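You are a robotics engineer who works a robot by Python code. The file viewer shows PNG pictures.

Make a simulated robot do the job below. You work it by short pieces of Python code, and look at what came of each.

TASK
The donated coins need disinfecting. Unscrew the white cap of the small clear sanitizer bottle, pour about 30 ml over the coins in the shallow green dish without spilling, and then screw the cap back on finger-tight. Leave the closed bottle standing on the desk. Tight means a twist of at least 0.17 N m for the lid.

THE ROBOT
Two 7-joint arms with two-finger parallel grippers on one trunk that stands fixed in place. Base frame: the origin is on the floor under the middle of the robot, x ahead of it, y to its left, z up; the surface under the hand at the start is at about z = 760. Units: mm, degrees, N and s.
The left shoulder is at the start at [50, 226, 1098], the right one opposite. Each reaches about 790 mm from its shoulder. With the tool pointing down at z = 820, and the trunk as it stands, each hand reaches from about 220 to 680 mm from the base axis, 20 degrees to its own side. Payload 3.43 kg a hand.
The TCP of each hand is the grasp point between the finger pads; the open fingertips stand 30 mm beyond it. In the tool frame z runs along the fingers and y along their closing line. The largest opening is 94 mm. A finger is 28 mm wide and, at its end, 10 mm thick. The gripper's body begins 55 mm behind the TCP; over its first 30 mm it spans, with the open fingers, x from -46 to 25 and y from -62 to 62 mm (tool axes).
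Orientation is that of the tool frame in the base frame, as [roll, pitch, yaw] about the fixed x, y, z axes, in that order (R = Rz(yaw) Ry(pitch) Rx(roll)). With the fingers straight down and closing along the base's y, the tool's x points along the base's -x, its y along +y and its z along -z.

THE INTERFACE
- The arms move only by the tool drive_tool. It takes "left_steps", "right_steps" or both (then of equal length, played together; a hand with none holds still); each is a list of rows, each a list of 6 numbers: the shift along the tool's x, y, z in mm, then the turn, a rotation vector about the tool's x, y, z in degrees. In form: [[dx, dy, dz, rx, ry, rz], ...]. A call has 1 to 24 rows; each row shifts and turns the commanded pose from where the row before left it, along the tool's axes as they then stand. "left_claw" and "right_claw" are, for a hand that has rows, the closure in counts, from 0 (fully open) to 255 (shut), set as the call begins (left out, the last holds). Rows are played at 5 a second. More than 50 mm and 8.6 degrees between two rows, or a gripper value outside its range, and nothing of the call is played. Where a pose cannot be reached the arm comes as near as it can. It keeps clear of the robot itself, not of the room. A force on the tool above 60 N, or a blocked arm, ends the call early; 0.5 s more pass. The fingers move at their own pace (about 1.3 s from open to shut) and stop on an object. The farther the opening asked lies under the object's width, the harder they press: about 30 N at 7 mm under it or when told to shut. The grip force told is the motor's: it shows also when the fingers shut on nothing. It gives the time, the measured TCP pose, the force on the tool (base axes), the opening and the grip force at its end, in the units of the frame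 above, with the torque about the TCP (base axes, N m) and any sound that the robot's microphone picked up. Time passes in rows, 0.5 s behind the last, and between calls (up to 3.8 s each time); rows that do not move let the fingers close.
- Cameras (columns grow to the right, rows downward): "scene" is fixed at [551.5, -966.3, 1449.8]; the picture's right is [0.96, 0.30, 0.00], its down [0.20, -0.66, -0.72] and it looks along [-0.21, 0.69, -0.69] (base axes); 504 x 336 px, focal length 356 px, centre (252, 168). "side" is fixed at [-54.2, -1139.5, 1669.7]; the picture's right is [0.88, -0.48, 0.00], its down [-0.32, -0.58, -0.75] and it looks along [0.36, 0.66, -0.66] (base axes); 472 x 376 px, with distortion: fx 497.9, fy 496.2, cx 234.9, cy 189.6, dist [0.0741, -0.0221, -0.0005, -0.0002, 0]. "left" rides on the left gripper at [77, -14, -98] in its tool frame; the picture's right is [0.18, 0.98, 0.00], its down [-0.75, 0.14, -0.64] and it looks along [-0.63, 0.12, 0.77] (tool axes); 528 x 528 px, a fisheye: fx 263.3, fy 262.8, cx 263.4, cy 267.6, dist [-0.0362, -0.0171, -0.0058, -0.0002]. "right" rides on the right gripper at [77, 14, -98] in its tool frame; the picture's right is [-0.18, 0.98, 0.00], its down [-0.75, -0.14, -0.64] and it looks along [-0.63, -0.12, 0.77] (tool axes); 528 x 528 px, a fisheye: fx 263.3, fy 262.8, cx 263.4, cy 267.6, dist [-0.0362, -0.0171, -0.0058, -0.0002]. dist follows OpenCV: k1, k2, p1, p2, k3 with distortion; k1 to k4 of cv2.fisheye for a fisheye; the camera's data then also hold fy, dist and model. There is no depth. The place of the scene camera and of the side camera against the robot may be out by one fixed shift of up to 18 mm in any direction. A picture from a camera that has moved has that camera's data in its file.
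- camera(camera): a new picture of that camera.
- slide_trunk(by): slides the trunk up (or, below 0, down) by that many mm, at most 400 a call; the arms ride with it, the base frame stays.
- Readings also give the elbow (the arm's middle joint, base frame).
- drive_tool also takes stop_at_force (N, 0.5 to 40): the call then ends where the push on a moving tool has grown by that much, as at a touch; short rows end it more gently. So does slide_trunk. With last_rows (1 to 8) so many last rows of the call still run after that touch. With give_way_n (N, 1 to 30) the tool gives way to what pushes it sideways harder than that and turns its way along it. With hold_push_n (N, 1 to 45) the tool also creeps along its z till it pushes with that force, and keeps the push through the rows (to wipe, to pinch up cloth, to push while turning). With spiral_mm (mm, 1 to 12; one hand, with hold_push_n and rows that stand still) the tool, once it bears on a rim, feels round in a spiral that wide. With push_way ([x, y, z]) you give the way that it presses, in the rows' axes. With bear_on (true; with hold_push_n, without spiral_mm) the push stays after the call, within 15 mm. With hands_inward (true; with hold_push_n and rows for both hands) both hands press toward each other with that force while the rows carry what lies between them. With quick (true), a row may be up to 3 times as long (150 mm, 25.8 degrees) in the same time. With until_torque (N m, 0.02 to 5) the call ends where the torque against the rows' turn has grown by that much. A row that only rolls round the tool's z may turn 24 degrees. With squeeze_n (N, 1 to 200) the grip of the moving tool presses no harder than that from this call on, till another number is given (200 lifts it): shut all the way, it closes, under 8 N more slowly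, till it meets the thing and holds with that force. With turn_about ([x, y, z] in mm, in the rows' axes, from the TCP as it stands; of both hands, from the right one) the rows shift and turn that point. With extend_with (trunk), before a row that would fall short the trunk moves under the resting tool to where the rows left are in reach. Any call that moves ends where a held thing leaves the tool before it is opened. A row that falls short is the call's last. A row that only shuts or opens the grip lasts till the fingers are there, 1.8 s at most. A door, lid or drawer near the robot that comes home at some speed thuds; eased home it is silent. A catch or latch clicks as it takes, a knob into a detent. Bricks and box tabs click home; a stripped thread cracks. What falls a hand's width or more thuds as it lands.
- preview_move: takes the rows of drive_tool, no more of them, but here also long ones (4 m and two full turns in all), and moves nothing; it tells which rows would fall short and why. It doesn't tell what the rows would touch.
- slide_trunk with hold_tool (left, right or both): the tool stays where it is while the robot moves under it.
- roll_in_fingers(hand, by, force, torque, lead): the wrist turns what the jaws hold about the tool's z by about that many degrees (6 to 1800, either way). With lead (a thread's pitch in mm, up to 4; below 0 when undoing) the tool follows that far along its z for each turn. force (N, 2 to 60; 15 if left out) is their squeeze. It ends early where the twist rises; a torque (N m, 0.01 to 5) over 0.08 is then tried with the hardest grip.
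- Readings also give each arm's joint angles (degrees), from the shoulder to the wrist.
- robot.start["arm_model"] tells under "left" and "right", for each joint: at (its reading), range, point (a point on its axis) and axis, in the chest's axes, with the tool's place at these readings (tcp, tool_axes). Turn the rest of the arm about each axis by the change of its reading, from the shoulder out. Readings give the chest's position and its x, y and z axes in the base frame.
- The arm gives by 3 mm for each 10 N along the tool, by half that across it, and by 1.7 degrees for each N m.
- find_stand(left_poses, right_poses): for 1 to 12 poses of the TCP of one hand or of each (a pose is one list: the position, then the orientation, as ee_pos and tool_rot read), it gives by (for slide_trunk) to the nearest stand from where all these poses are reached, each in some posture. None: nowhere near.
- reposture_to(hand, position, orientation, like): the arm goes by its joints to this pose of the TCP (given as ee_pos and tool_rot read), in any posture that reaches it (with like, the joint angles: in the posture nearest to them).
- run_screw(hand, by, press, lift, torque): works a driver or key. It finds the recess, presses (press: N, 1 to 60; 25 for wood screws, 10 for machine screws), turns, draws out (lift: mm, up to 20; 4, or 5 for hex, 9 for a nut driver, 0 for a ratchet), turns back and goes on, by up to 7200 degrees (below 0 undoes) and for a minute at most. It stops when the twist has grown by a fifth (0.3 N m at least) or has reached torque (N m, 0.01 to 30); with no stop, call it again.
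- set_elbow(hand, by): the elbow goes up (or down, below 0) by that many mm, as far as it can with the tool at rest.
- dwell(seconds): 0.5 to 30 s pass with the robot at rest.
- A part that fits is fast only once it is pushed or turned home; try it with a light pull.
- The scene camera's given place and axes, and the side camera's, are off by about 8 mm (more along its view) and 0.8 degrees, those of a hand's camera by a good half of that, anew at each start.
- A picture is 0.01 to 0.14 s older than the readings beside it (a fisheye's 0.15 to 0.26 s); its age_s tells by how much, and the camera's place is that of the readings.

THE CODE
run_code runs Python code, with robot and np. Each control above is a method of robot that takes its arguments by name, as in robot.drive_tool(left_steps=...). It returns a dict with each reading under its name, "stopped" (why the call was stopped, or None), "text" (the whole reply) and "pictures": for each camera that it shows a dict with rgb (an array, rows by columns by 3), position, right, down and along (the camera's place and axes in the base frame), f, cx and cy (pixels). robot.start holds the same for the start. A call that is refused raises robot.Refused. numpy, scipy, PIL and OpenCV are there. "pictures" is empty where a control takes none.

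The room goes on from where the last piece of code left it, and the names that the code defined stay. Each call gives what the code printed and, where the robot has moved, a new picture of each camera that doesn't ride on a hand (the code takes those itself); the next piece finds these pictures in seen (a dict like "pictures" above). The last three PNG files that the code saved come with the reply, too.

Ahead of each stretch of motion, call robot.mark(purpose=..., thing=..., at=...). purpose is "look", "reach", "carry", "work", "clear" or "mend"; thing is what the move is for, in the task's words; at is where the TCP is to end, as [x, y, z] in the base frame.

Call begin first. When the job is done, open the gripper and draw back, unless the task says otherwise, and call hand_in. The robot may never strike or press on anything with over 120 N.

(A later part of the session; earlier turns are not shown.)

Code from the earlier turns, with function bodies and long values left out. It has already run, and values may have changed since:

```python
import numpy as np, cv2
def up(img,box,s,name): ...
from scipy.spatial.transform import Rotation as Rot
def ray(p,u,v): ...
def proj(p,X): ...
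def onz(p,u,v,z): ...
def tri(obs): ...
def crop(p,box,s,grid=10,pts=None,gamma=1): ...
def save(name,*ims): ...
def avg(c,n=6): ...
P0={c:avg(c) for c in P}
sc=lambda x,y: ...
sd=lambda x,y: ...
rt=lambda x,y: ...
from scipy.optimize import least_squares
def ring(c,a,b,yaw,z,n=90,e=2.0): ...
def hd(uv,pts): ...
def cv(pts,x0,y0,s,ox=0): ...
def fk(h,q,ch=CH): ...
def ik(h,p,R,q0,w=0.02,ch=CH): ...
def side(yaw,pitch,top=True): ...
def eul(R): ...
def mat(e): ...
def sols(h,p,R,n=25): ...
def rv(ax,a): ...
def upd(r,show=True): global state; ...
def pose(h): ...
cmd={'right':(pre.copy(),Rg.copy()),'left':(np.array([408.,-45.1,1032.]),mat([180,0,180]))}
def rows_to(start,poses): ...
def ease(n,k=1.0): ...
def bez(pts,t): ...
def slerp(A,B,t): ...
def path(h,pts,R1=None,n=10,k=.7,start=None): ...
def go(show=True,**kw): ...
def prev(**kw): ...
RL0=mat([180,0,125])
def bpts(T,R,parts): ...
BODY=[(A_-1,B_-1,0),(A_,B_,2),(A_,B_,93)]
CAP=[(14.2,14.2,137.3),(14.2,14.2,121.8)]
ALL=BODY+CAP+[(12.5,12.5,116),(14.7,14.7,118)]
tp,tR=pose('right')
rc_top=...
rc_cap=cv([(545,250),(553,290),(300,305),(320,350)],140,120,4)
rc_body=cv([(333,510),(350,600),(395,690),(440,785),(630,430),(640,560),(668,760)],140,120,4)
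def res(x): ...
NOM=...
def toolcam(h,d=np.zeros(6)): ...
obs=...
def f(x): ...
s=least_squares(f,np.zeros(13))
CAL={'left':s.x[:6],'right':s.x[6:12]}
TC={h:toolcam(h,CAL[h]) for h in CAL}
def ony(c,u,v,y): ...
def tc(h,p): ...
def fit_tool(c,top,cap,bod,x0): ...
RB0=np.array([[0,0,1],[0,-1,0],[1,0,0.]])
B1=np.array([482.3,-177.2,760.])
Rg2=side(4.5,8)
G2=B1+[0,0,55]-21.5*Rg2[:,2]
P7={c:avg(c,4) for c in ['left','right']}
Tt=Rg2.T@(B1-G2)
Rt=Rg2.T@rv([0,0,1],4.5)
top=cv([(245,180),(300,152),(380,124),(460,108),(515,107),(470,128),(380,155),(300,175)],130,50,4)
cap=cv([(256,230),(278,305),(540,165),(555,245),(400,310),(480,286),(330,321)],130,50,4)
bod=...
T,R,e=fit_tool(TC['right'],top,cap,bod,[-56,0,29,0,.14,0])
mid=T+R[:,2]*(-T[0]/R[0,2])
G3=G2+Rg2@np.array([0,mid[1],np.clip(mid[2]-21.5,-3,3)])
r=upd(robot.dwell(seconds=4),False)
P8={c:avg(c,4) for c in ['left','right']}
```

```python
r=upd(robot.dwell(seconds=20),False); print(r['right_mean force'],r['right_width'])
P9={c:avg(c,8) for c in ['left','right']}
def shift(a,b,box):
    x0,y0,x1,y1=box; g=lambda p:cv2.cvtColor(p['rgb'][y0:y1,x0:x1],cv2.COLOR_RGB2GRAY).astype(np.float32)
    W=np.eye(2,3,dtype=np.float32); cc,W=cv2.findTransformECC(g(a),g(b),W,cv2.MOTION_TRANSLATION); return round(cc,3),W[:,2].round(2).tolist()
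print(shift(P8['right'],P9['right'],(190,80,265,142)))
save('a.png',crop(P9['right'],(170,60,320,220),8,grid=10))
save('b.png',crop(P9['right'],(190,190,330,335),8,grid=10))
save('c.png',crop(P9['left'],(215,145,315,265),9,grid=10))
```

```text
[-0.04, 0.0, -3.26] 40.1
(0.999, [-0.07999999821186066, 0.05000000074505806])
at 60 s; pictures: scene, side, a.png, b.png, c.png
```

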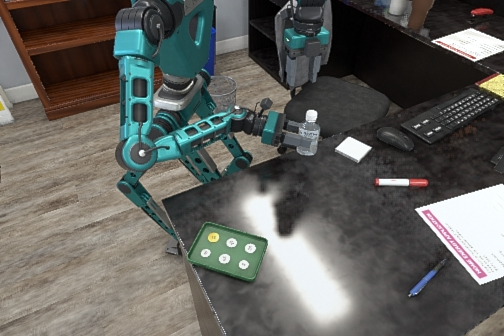

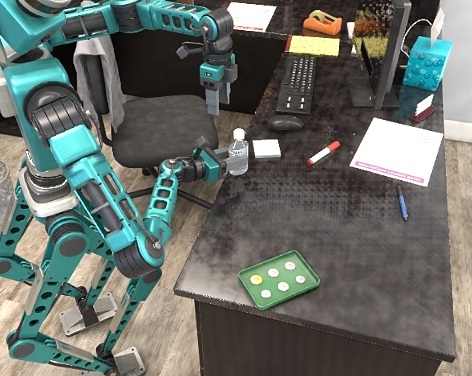

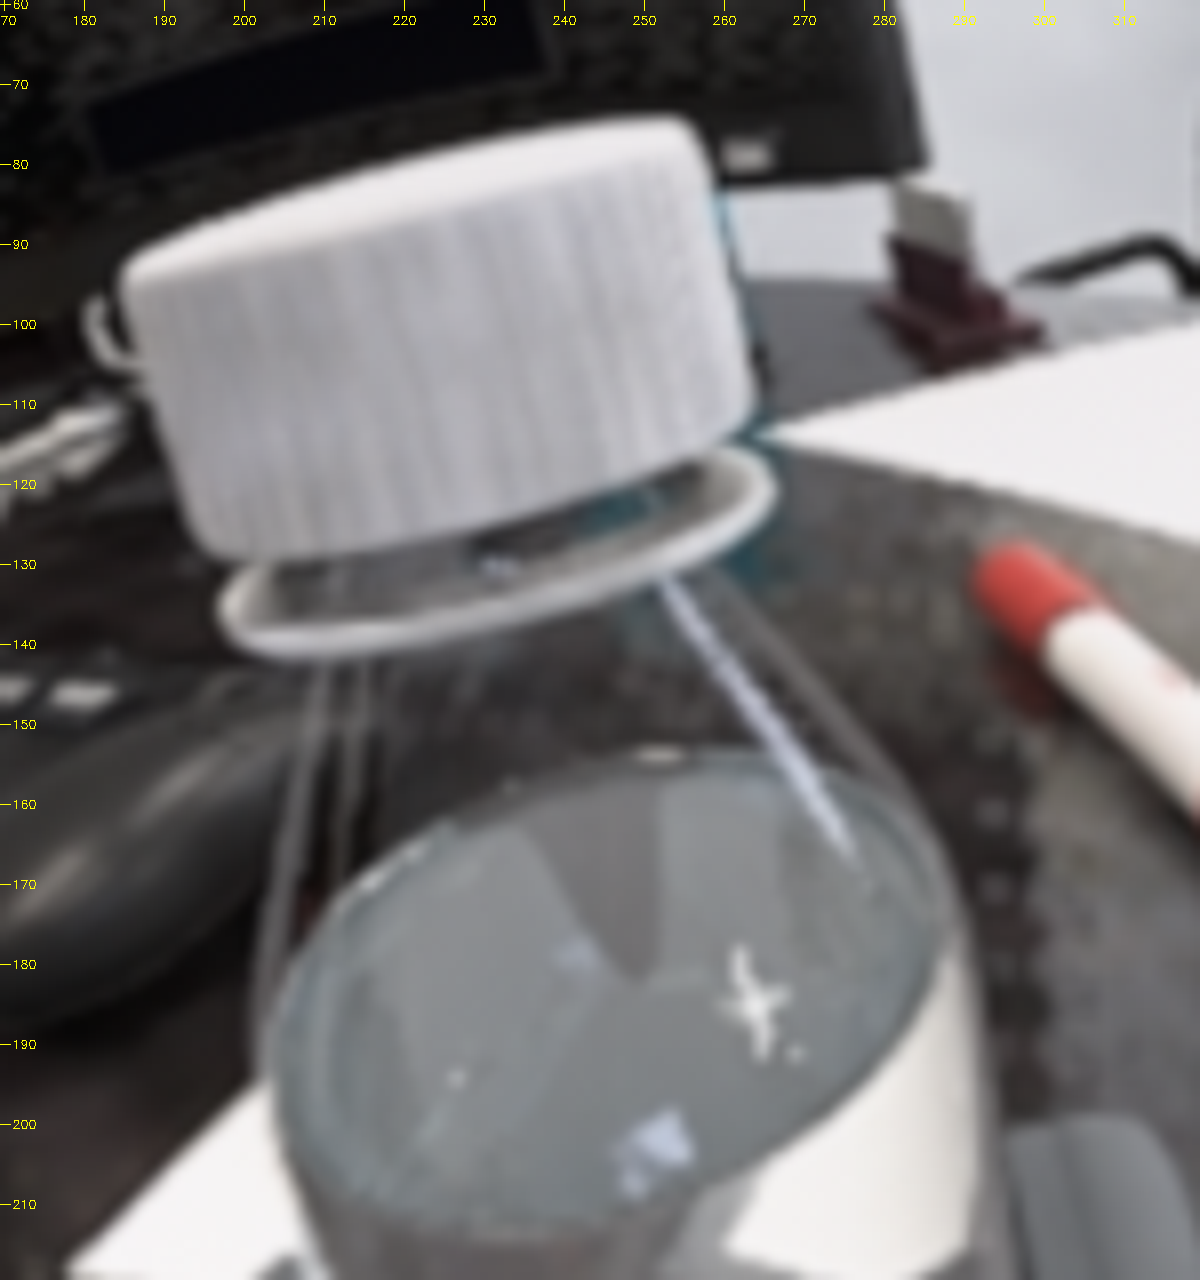

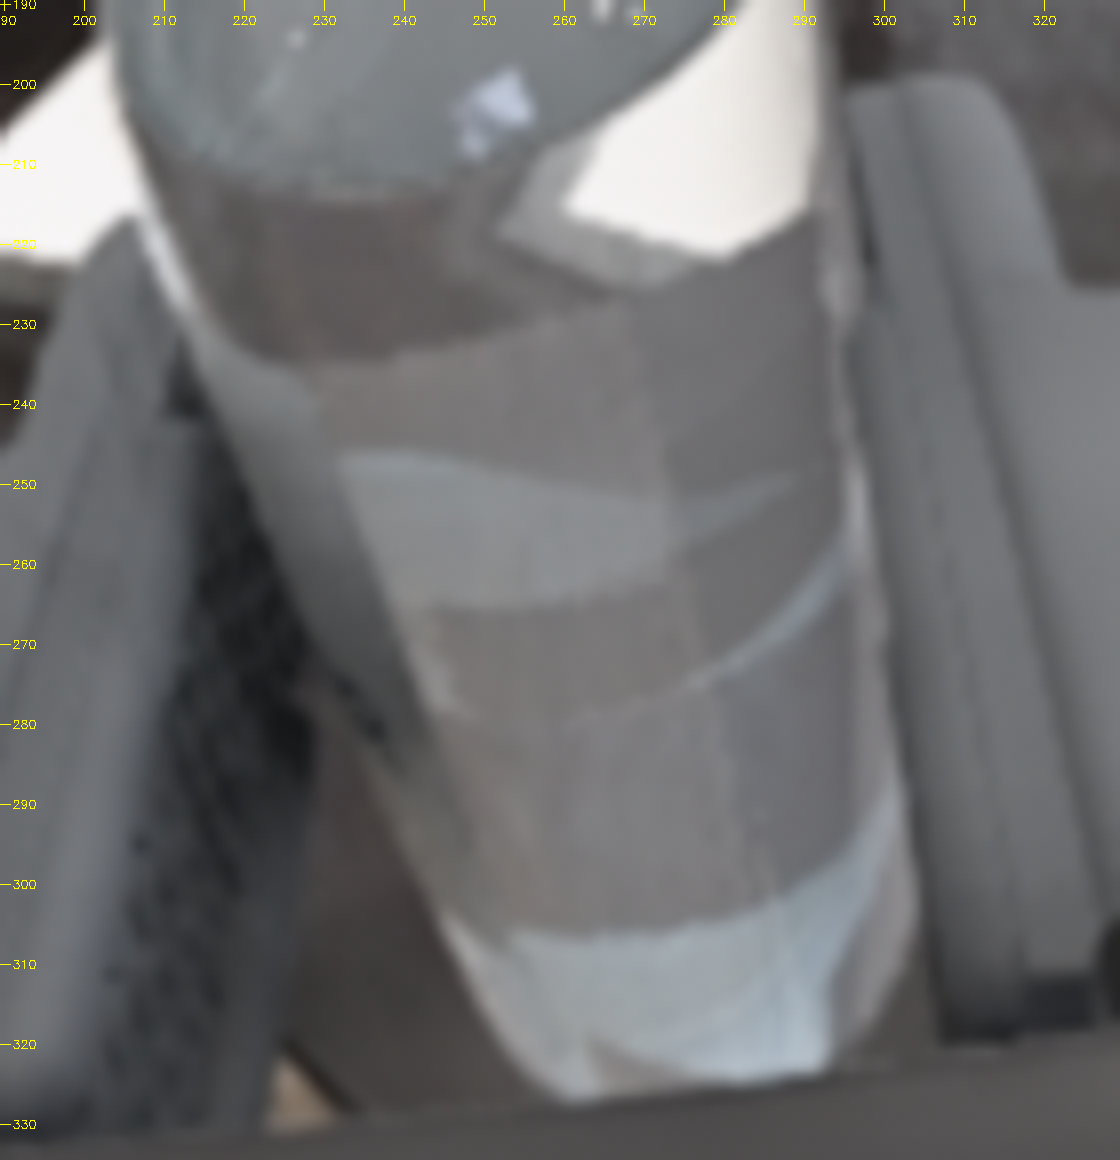

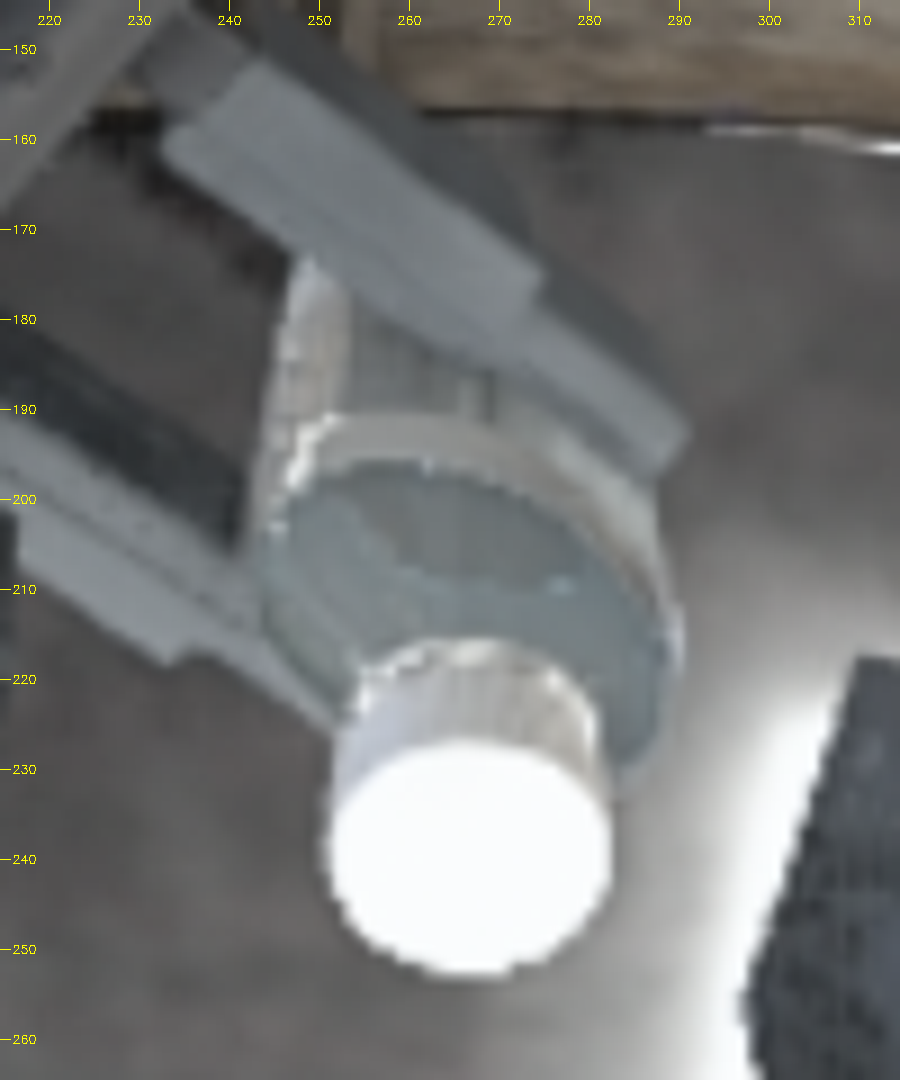

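```python
top=cv([(122,275),(170,238),(280,195),(400,155),(540,125),(660,116),(690,130),(620,160),(480,198),(330,245),(200,285)],170,60,8)
cap=cv([(140,365),(185,525),(720,220),(752,380),(260,561),(400,548),(550,507),(680,462)],170,60,8)
bod=np.vstack([cv([(185,365),(240,490),(320,690),(445,925),(510,1065),(915,940),(900,790),(870,520),(848,200),(875,1025)],190,190,8),cv([(252,1040),(975,930)],170,60,8)])
Tb,Rb,e=fit_tool(TC['right'],top,cap,bod,[-56,0,29,0,.14,0]); print(Tb,Rb[:,2]*100,Rb[:,0]*100,e,'mid',Tb+Rb[:,2]*(-Tb[0]/Rb[0,2]))
captool=Tb+137.3*Rb[:,2]; print('cap top in tool',captool)
tp,tR=pose('right'); print('cap top by right',tp+tR@captool,'axis',tR@Rb[:,2]*100)
ltop=cv([(327,850),(350,790),(410,750),(470,742),(560,765),(612,850),(580,930),(470,977),(370,940)],215,145,9)
def fit_top(c,pts,x0,r=14.2):
    # cap top disc in the left tool's frame, square to its z
    s=least_squares(lambda x:hd(proj(c,ring(x[:2],r,r,0,x[2])),pts),x0); return s.x,np.std(s.fun)
x,e=fit_top(TC['left'],ltop,[-40,0,100]); lp,lR=pose('left'); print('left sees',x,e,lp+lR@x)
o,d=ray(TC['left'],*ltop.mean(0)); 
CAPW=np.array([462,-166,912.])
RH=side(10,8); H=CAPW-RH@captool; print('H',H)
psR=path('right',[H],RH,n=6); psL=path('left',[CAPW+[0,0,60],CAPW+[0,0,40]],n=6)
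prev(left=psL,right=psR)
robot.mark(purpose='reach',thing='white cap',at=(CAPW+[0,0,16]).tolist())
r=go(left=psL,right=psR)
P10={c:avg(c,6) for c in ['left','right']}
save('a.png',crop(P10['right'],(120,0,330,170),5,grid=10),crop(P10['left'],(190,130,340,300),5,grid=10))
```

```text
[-53.8  -0.1  28.9] [ 98.7   0.4 -15.8] [15.8  6.  98.6] 0.9891224229812728 mid [ 0.   0.1 20.3]
cap top in tool [81.8  0.4  7.2]
cap top by right [ 482.4 -178.8  909. ] axis [ -1.7  -0.4 100. ]
left sees [-51.   15.   98.1] 0.16184703568344663 [ 483.9 -180.1  907.3]
H [ 443.7 -168.8  832. ]
every row is in reach
clock: 62.2
left_ee_pos: [461.6, -165.6, 952.6]
left_tool_rot: [-179.8, 0.0, 125.2]
left_force: [0.2, -0.3, -0.9]
left_ft_torque: [0.0, 0.04, 0.0]
left_width: 49.5
left_gripper_force: 0.0
left_joint angles: [94.6, -21.9, -86.6, 43.9, -88.1, 94.2, -168.8]
left_elbow: [324.3, 94.3, 1120.6]
right_ee_pos: [444.5, -168.4, 831.7]
right_tool_rot: [-179.6, -81.8, 9.4]
right_force: [0.2, -0.9, -3.4]
right_ft_torque: [-0.07, 0.06, -0.02]
right_width: 40.1
right_gripper_force: 29.5
right_joint angles: [8.9, 48.8, -52.3, 123.4, -46.4, -48.5, -93.2]
right_elbow: [95.9, -443.6, 891.3]
left joints allow a turn about the tool's z of: [0.0, -340.0]
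right joints allow a turn about the tool's z of: [240.0, -90.0]
trunk travel left (down, up): [-125.0, 142.0]
chest position: [0.3, 0.1, 1098.2]
chest axes: [[1.0, 0.0, -0.0003], [0.0, 1.0, 0.0], [0.0003, 0.0, 1.0]]
at 62 s; pictures: scene, side, a.png
```

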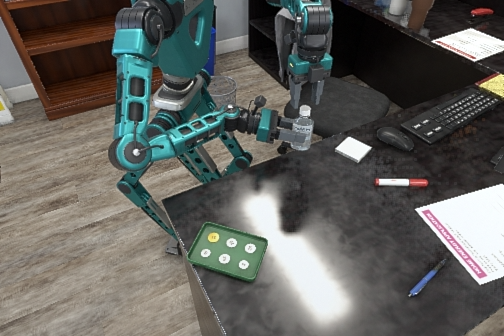

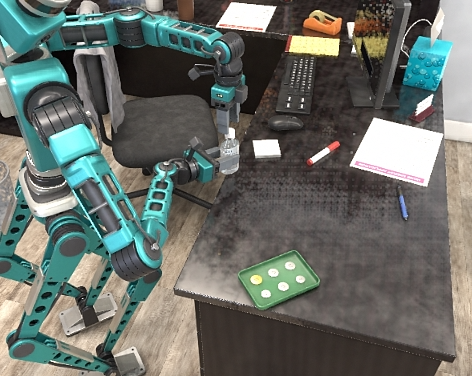

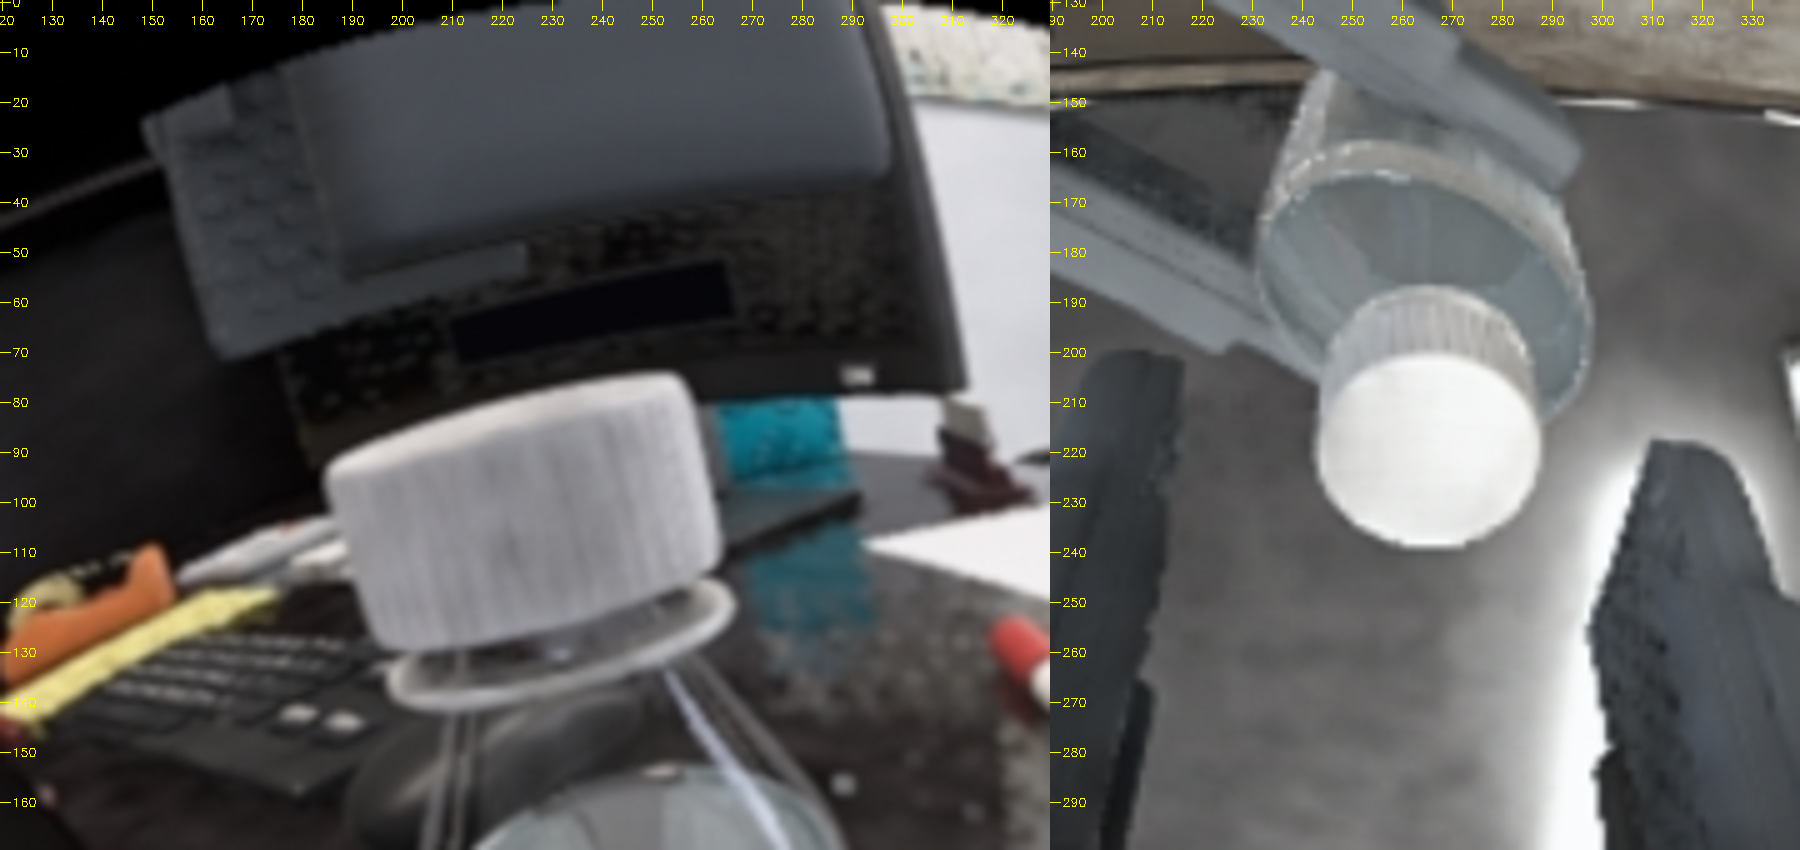

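```python
tp,tR=pose('right'); lp,lR=pose('left'); Rrel=tR.T@lR
oL=[((14,26.08,30),cv([(222,364)],120,0,5)[0]),((-14,26.08,30),cv([(528,274)],120,0,5)[0]),((14,-26.08,30),cv([(343,283)],120,0,5)[0])]
s=least_squares(lambda t:np.concatenate([proj(TC['right'],t+Rrel@np.array(X))[0]-uv for X,uv in oL]),tR.T@(lp-tp))
print('left tcp in right tool',s.x,s.fun,'by readings',tR.T@(lp-tp))
# cap alone, in the right tool
def res(x):
    T=x[:3];R=Rot.from_rotvec([0,x[3],x[4]]).as_matrix()@Rb
    pts=lambda zs:np.vstack([ring([0,0],14.2,14.2,0,z) for z in zs])@R.T+T
    return np.r_[hd(proj(TC['right'],pts([0])),top[:7]),hd(proj(TC['right'],pts([0,-x[5]])),cap),x[3]*100,x[4]*100]
s2=least_squares(res,np.r_[captool,0,0,15.5],x_scale=[1,1,1,.01,.01,1]); print('cap',s2.x,np.std(s2.fun))
print('cap in left tool, by right cam',Rrel.T@(s2.x[:3]-s.x),Rrel.T@(captool-s.x))
ltop=cv([(1316,450),(1335,395),(1380,360),(1430,353),(1500,378),(1541,455),(1515,515),(1430,549),(1350,522)],190,130,5,1050)
x,e=fit_top(TC['left'],ltop,[0,0,40]); print('left cam',x,e)
for zz in (38,40,42):
    s3=least_squares(lambda x:hd(proj(TC['left'],ring(x[:2],x[2],x[2],0,zz)),ltop),[0,0,14]); print(zz,s3.x)
print('by readings',lR.T@(tp+tR@captool-lp), 'axis in left tool',lR.T@tR@Rb[:,2]*100)
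```

```text
left tcp in right tool [123.2   1.5  -5.6] [ 0.6 -0.7  0.7 -0.8 -0.7  0.9] by readings [122.1   0.   -0.1]
cap [82.   0.3  8.1  0.   0.  15.6] 0.2589768214125261
cap in left tool, by right cam [-2.2  7.7 42.7] [-1.9  6.8 42.8]
left cam [-2.1  3.8 46.1] 0.24513657390181512
38 [ 2.4  2.9 13.4]
40 [ 1.3  3.1 13.6]
42 [ 0.1  3.3 13.8]
by readings [-0.9  1.3 41. ] axis in left tool [   0.2   -2.  -100. ]
at 62 s; pictures: none, as the robot has not moved
```

```python
lp0,lR0=cmd['left']
LG=lp0+lR0@np.array([.3,3.3,25.8]); print(LG)
r=go(left=path('left',[lp0+lR0@np.array([.3,3.3,8]),LG],n=4),left_claw=135)
P11={c:avg(c,6) for c in ['left','right']}
save('a.png',crop(P11['right'],(120,0,330,170),5,grid=10),crop(P11['left'],(200,170,330,300),7,grid=10))
```

```text
[ 464.5 -163.9  926.2]
clock: 63.4
left_ee_pos: [464.4, -166.0, 927.6]
left_tool_rot: [-179.8, -0.1, 124.8]
left_force: [0.4, 0.3, 0.7]
left_ft_torque: [-0.01, 0.0, -0.01]
left_width: 44.7
left_gripper_force: 0.1
left_joint angles: [91.8, -21.7, -88.4, 43.7, -89.3, 91.8, -169.8]
left_elbow: [323.4, 94.2, 1108.3]
right_ee_pos: [444.6, -168.4, 831.7]
right_tool_rot: [-179.6, -81.8, 9.3]
right_force: [-0.1, -0.6, -3.3]
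right_ft_torque: [0.02, 0.04, 0.02]
right_width: 40.1
right_gripper_force: 30.1
right_joint angles: [9.0, 48.7, -52.3, 123.4, -46.4, -48.5, -93.2]
right_elbow: [95.9, -443.6, 891.3]
left joints allow a turn about the tool's z of: [0.0, -340.0]
trunk travel left (down, up): [-125.0, 142.0]
chest position: [0.3, -0.0, 1098.2]
chest axes: [[1.0, 0.0, -0.0003], [0.0, 1.0, 0.0001], [0.0003, -0.0001, 1.0]]
at 63 s; pictures: scene, side, a.png
```

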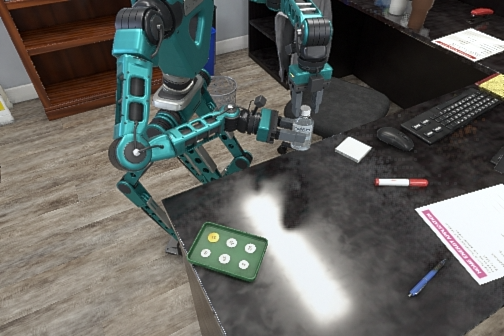

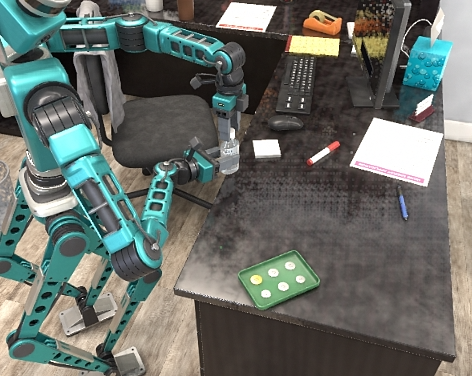

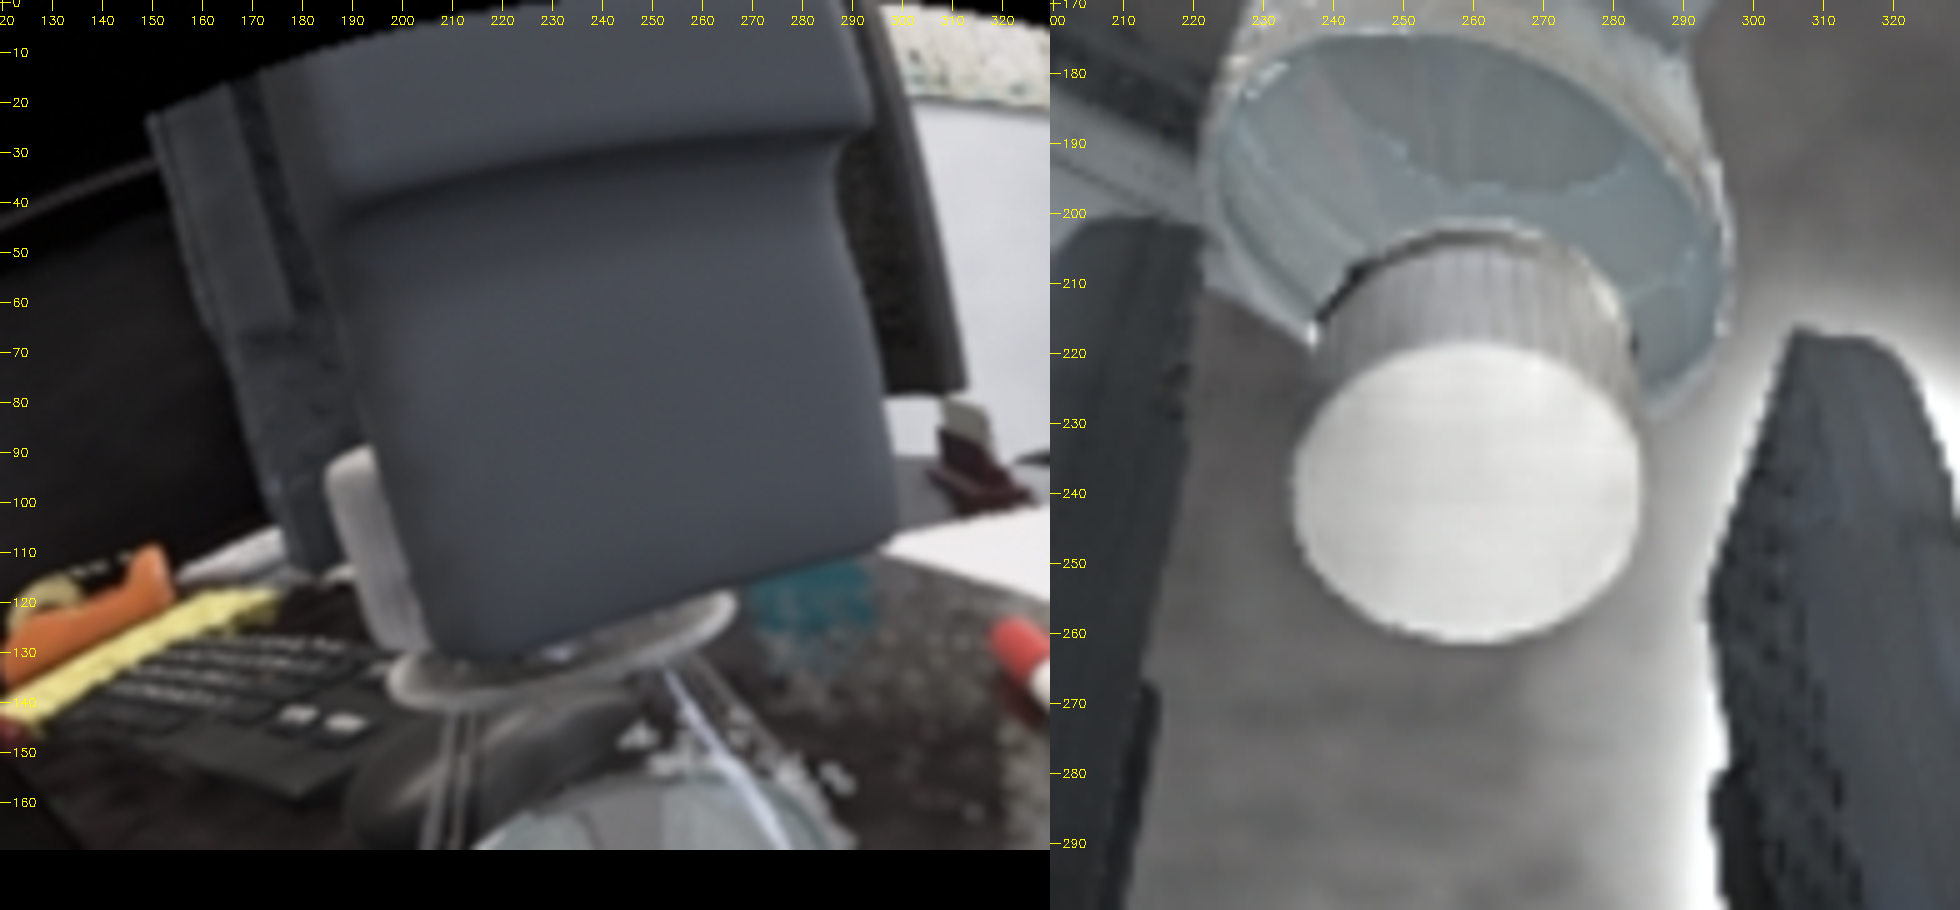

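```python
ltop=cv([(1293,490),(1320,415),(1390,360),(1470,341),(1570,372),(1641,490),(1610,575),(1540,630),(1465,646),(1380,622),(1320,570)],200,170,7,1050)
for zz in (15,16,17,18):
    s3=least_squares(lambda x:hd(proj(TC['left'],ring(x[:2],x[2],x[2],0,zz)),ltop),[0,0,14]); print(zz,s3.x,round(np.std(s3.fun),2))
tp,tR=pose('right'); lp,lR=pose('left'); Rrel=tR.T@lR
w=44.7/2+1.33
oL=[((14,w,30),cv([(292,580)],120,0,5)[0]),((14,-w,30),cv([(432,655)],120,0,5)[0])]
cl=np.array([0.3,0,16.2]); t0=s2.x[:3]*1.0
for sc_ in (1.0,.975):
    capc=TC['right']['position']+(s2.x[:3]-TC['right']['position'])*sc_
    s=least_squares(lambda c:np.r_[np.concatenate([proj(TC['right'],capc+Rrel@(np.array(X)-c))[0]-uv for X,uv in oL]),(c[1]-.3)*5],cl); print(sc_,s.x,s.fun)
```

```text
15 [ 2.7 -0.4 13.1] 0.52
16 [ 2.  -0.3 13.2] 0.52
17 [ 1.3 -0.2 13.3] 0.52
18 [ 0.7 -0.1 13.5] 0.52
1.0 [-1.2  0.3 18.2] [ 1.7 -0.2 -1.1  0.1  0.1]
0.975 [-0.9  0.3 18.6] [ 1.4 -0.5 -0.9  0.3  0. ]
at 63 s; pictures: none, as the robot has not moved
```

```python
lp0,lR0=cmd['left']; LG=lp0+lR0@np.array([0,0,1.8])
r=go(left=[(LG,lR0)]*4,left_claw=255,show=False)
print({k:r[k] for k in r if any(s in k for s in('force','width','torque'))})
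Pa=avg('right',3)
def twist(a0,a1,n,lead=3.0,k=.5):
    # left tool turned counter-clockwise from above by a degrees from the grip pose
    return [(LG+np.array([0,0,lead*a/360]),rv([0,0,1],a)@RL0) for a in a0+(a1-a0)*ease(n,k)]
robot.mark(purpose='work',thing='white cap',at=(LG+[0,0,3]).tolist())
r=go(left=twist(0,60,6))
P12={c:avg(c,3) for c in ['left','right']}
save('a.png',crop(Pa,(130,40,370,340),3,grid=20),crop(P12['right'],(130,40,370,340),3,grid=20))
save('b.png',crop(P12['left'],(200,170,330,300),6,grid=10))
```

```text
{'left_force': [-0.2, -0.7, 0.1], 'left_mean force': [-0.75, -0.56, 0.3], 'left_ft_torque': [0.01, 0.04, 0.06], 'left_width': 26.7, 'left_gripper_force': 30.3, 'right_force': [0.7, 0.5, -4.3], 'right_mean force': [0.69, 0.33, -3.46], 'right_ft_torque': [-0.05, 0.17, -0.06], 'right_width': 40.1, 'right_gripper_force': 30.0}
clock: 66.2
left_ee_pos: [462.8, -164.8, 925.7]
left_tool_rot: [-179.7, 0.0, -175.0]
left_force: [-2.6, -1.4, -0.5]
left_ft_torque: [-0.06, -0.06, -0.03]
left_width: 26.7
left_gripper_force: 29.8
left_joint angles: [92.0, -21.3, -89.0, 44.8, -88.8, 91.3, -108.9]
left_elbow: [326.8, 97.4, 1107.9]
right_ee_pos: [445.5, -169.1, 831.3]
right_tool_rot: [178.7, -81.6, 11.6]
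right_force: [2.1, 3.2, -2.7]
right_ft_torque: [-0.2, 0.26, 0.05]
right_width: 40.1
right_gripper_force: 29.6
right_joint angles: [9.2, 49.0, -52.4, 123.4, -46.2, -47.9, -93.3]
right_elbow: [96.7, -443.6, 888.8]
left joints allow a turn about the tool's z of: [60.0, -280.0]
trunk travel left (down, up): [-125.0, 142.0]
chest position: [0.3, 0.1, 1098.2]
chest axes: [[1.0, 0.0, -0.0003], [0.0, 1.0, 0.0], [0.0003, 0.0, 1.0]]
at 66 s; pictures: scene, side, a.png, b.png
```

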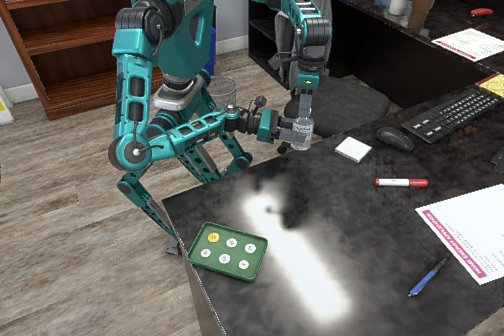

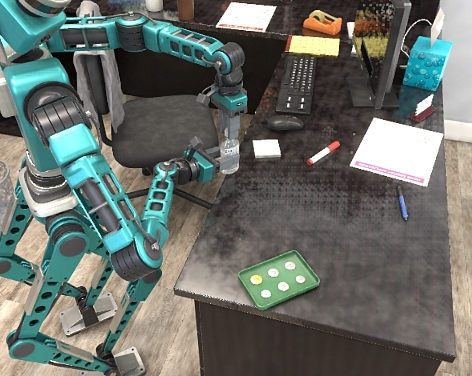

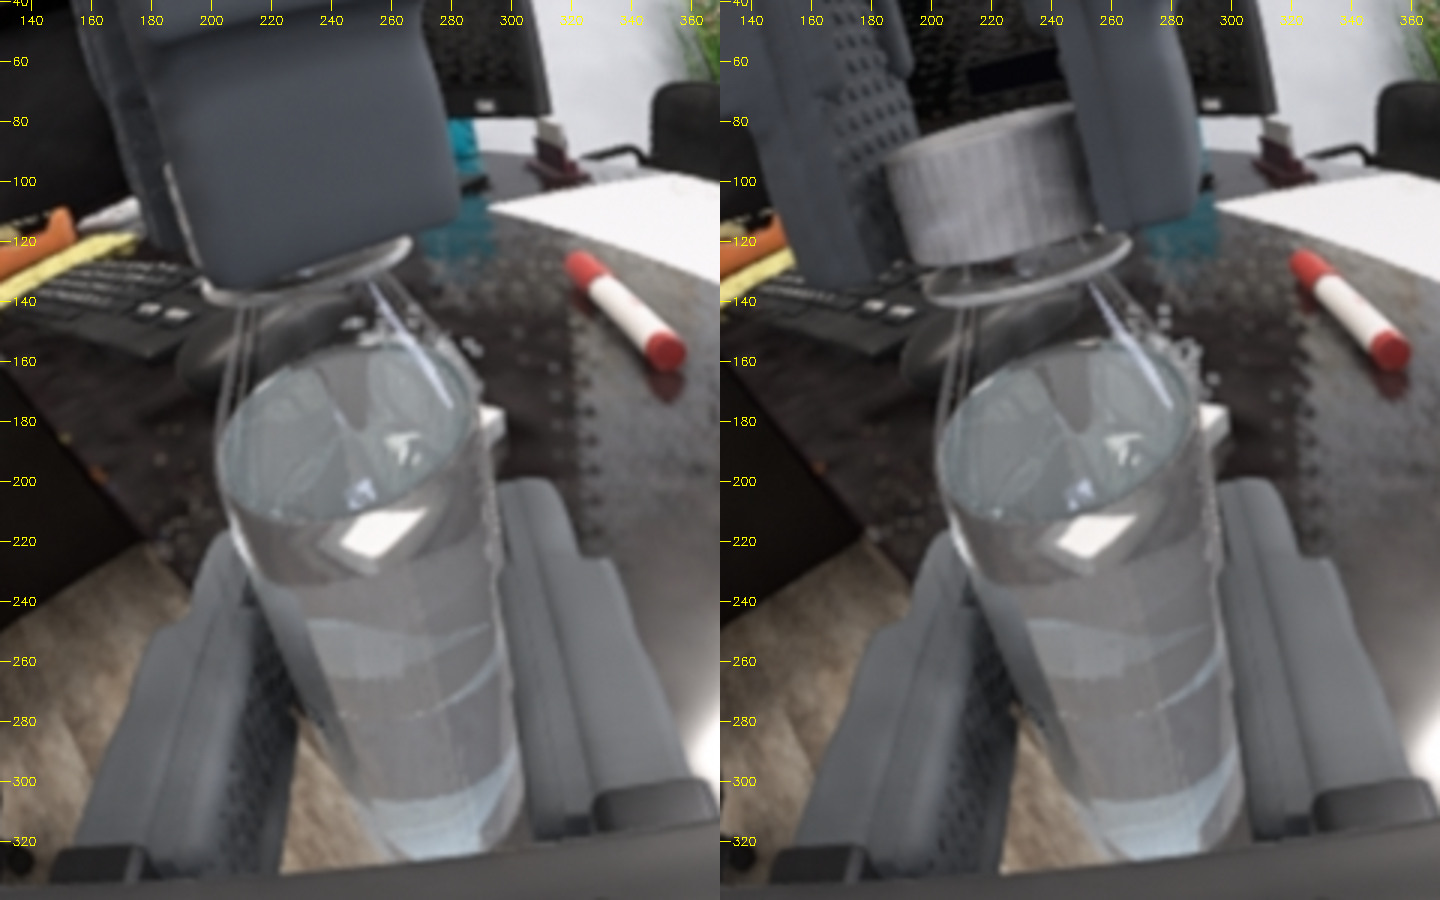

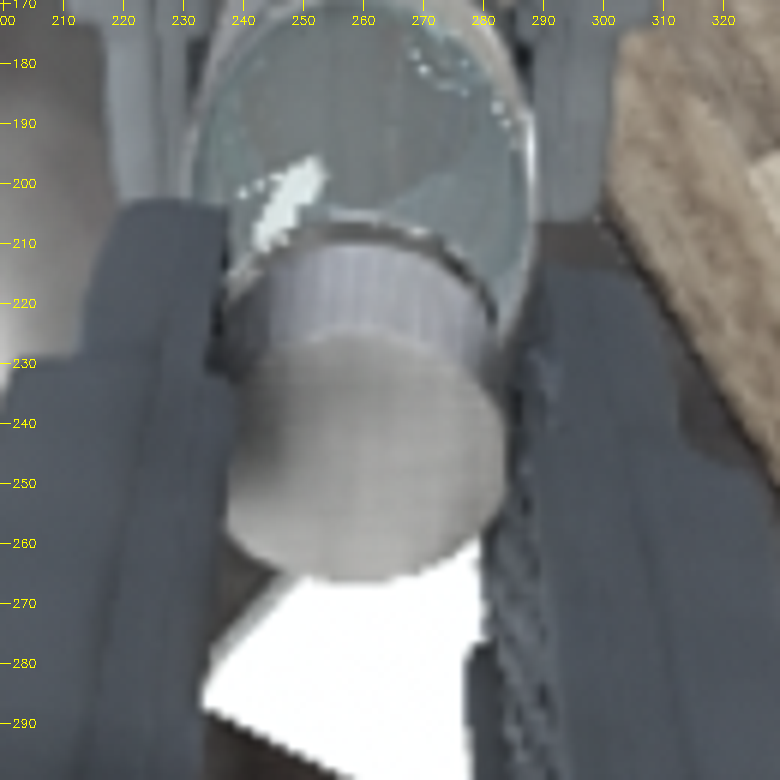

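```python
ew=RL0@np.array([-1.1,-.2,0])
def twist(a0,a1,n,lead=3.0,k=.5):
    return [(LG+ew-rv([0,0,1],a)@ew+np.array([0,0,lead*a/360]),rv([0,0,1],a)@RL0) for a in a0+(a1-a0)*ease(n,k)]
ps=twist(60,240,11,k=.3)
def F(r): print({k:r[k] for k in r if any(s in k for s in('force','width','torque','stopped','sound','heard'))})
r=go(left=ps+[ps[-1]]*3)
P13={c:avg(c,3) for c in ['left','right']}
save('a.png',crop(P12['right'],(150,50,310,170),5,grid=10),crop(P13['right'],(150,50,310,170),5,grid=10))
```

```text
clock: 69.0
left_ee_pos: [465.7, -164.5, 927.8]
left_tool_rot: [-180.0, -0.1, 5.2]
left_force: [1.3, -1.8, 1.1]
left_mean force: [0.83, -2.31, 0.96]
left_ft_torque: [0.03, 0.0, -0.02]
left_width: 26.7
left_gripper_force: 29.6
left_joint angles: [93.1, -21.9, -90.8, 43.3, -86.7, 90.7, 70.4]
left_elbow: [324.1, 95.3, 1112.7]
right_ee_pos: [443.9, -168.3, 831.4]
right_tool_rot: [178.2, -82.1, 12.1]
right_force: [-1.2, 1.7, -4.5]
right_mean force: [-1.06, 1.97, -4.12]
right_ft_torque: [-0.26, 0.0, 0.04]
right_width: 40.1
right_gripper_force: 29.8
right_joint angles: [8.8, 49.0, -52.3, 123.2, -47.2, -47.9, -92.7]
right_elbow: [96.1, -443.1, 888.9]
left joints allow a turn about the tool's z of: [240.0, -100.0]
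trunk travel left (down, up): [-125.0, 142.0]
chest position: [0.3, -0.0, 1098.2]
chest axes: [[1.0, 0.0, -0.0002], [0.0, 1.0, 0.0001], [0.0002, -0.0001, 1.0]]
at 69 s; pictures: scene, side, a.png
```

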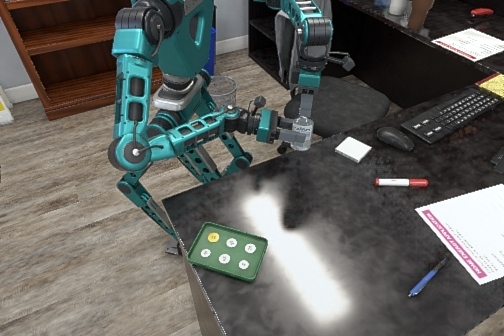

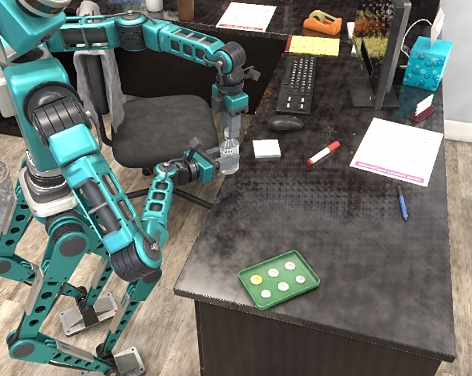

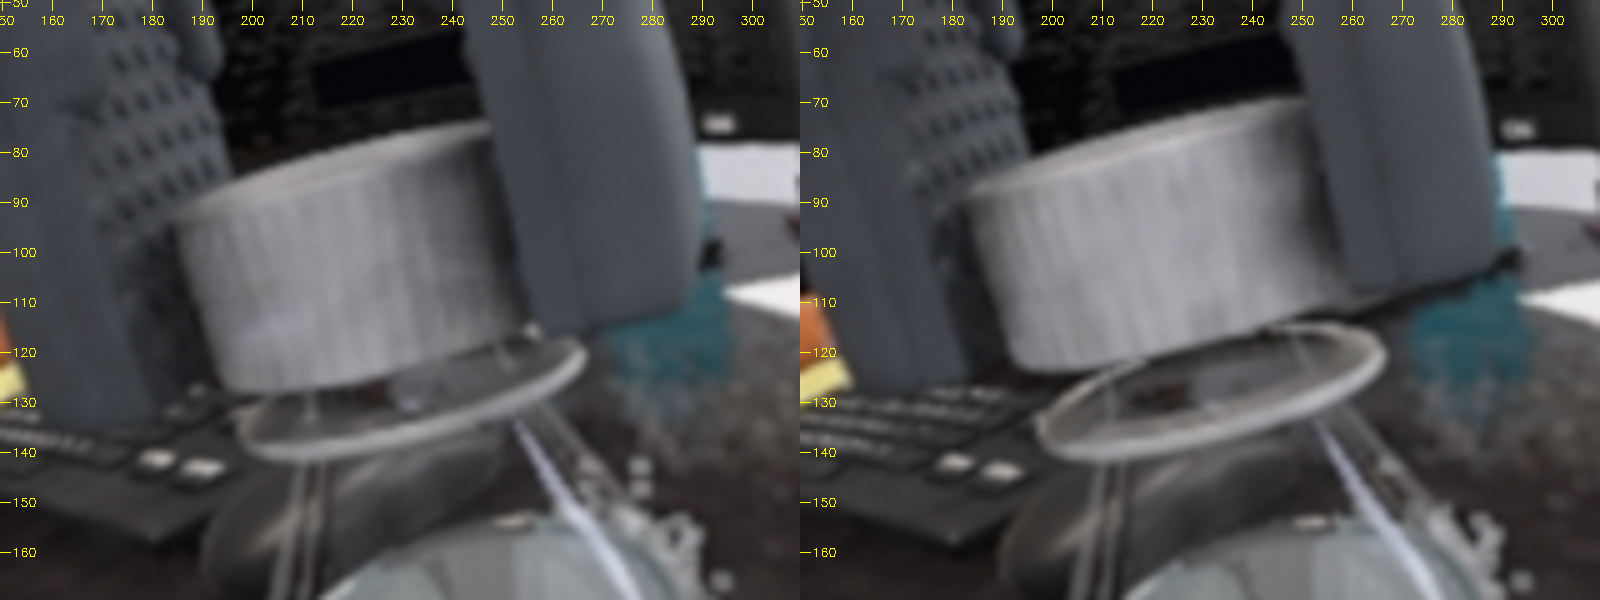

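```python
ps=twist(240,335,6,lead=3.2,k=.4)
r=go(left=ps,show=False); F(r)
p,R=cmd['left']
r=go(left=[(p+[0,0,d],R) for d in (1,2,3,3,3)],stop_at_force=5); 
P14={c:avg(c,3) for c in ['left','right']}
save('a.png',crop(P13['right'],(150,40,310,170),5,grid=10),crop(P14['right'],(150,40,310,170),5,grid=10))
```

```text
{'stopped': None, 'left_force': [-0.2, 0.2, 0.1], 'left_ft_torque': [0.03, 0.03, -0.02], 'left_width': 26.7, 'left_gripper_force': 30.1, 'right_force': [0.9, 0.6, -4.5], 'right_ft_torque': [-0.03, 0.06, 0.02], 'right_width': 40.1, 'right_gripper_force': 30.2}
clock: 71.8
left_ee_pos: [464.5, -164.2, 929.8]
left_tool_rot: [179.9, 0.0, 100.1]
left_force: [-0.9, 0.1, 0.0]
left_mean force: [-0.09, 0.14, 0.0]
left_ft_torque: [-0.02, -0.04, 0.0]
left_width: 26.7
left_gripper_force: 30.3
left_joint angles: [93.8, -21.7, -90.3, 43.8, -86.4, 91.4, 165.5]
left_elbow: [323.8, 95.6, 1113.6]
right_ee_pos: [444.5, -168.5, 831.7]
right_tool_rot: [-179.2, -82.1, 9.4]
right_force: [0.0, -0.2, -2.7]
right_mean force: [-0.07, -0.06, -3.18]
right_ft_torque: [0.0, 0.06, -0.01]
right_width: 40.1
right_gripper_force: 30.4
right_joint angles: [8.8, 49.1, -51.8, 123.9, -46.2, -48.1, -93.3]
right_elbow: [92.2, -445.2, 886.6]
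left joints allow a turn about the tool's z of: [330.0, 0.0]
trunk travel left (down, up): [-125.0, 142.0]
chest position: [0.5, -0.1, 1094.1]
chest axes: [[1.0, 0.0, -0.0002], [0.0, 1.0, 0.0001], [0.0002, -0.0001, 1.0]]
at 72 s; pictures: scene, side, a.png
```

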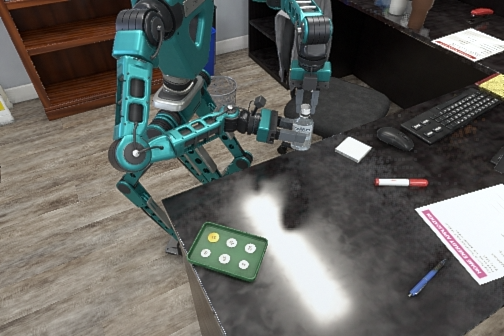

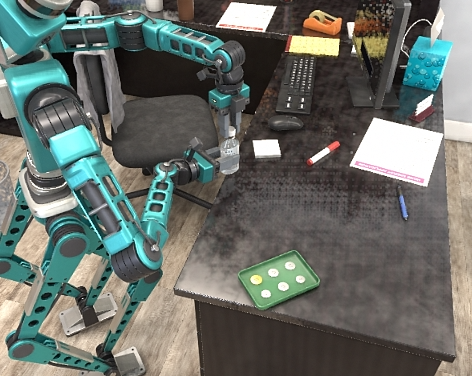

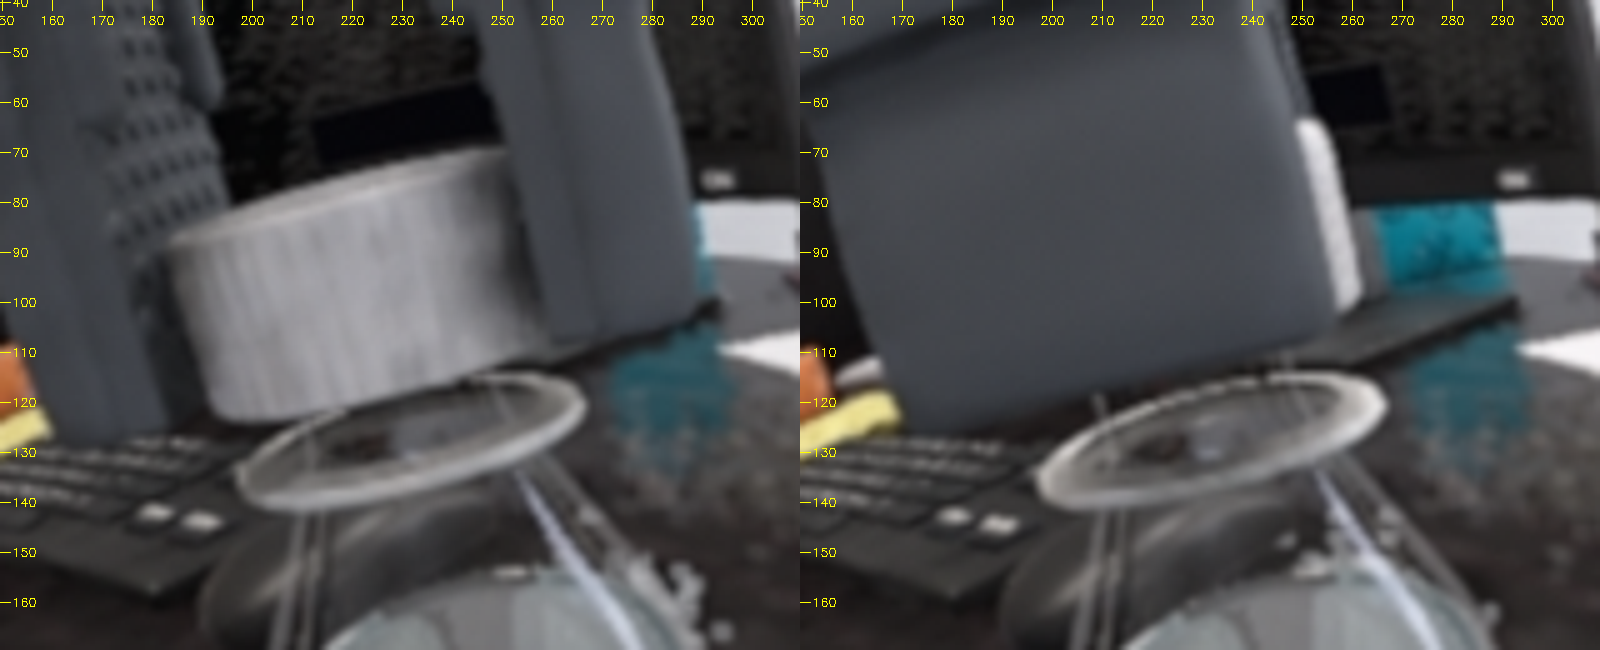

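```python
L_free=(cmd['left'][0]-[0,0,3],cmd['left'][1].copy())   # pose where the thread had let go
p,R=cmd['left']
robot.mark(purpose='carry',thing='white cap',at=(p+[0,0,27]).tolist())
r=go(left=path('left',[p+[0,0,27]],n=4),show=False); F(r)
W0=[]
for i in range(3):
    r=upd(robot.dwell(seconds=20),False); W0.append(r['right_mean force']); print(r['right_mean force'],r['left_mean force'])
P15={c:avg(c,8) for c in ['left','right']}
save('a.png',crop(P15['right'],(150,0,320,220),6,grid=10,gamma=.7))
save('b.png',crop(P15['left'],(200,150,330,290),7,grid=10,gamma=.8))
```

```text
{'stopped': None, 'left_force': [-0.6, 0.6, 0.2], 'left_ft_torque': [0.01, 0.02, -0.02], 'left_width': 26.7, 'left_gripper_force': 30.4, 'right_force': [0.3, 0.0, -4.0], 'right_ft_torque': [-0.04, 0.05, 0.01], 'right_width': 40.1, 'right_gripper_force': 29.4}
[-0.04, -0.02, -3.16] [-0.03, 0.02, -0.1]
[0.02, -0.03, -3.14] [0.03, -0.08, -0.08]
[-0.03, -0.02, -3.11] [-0.04, 0.0, -0.03]
at 133 s; pictures: scene, side, a.png, b.png
```

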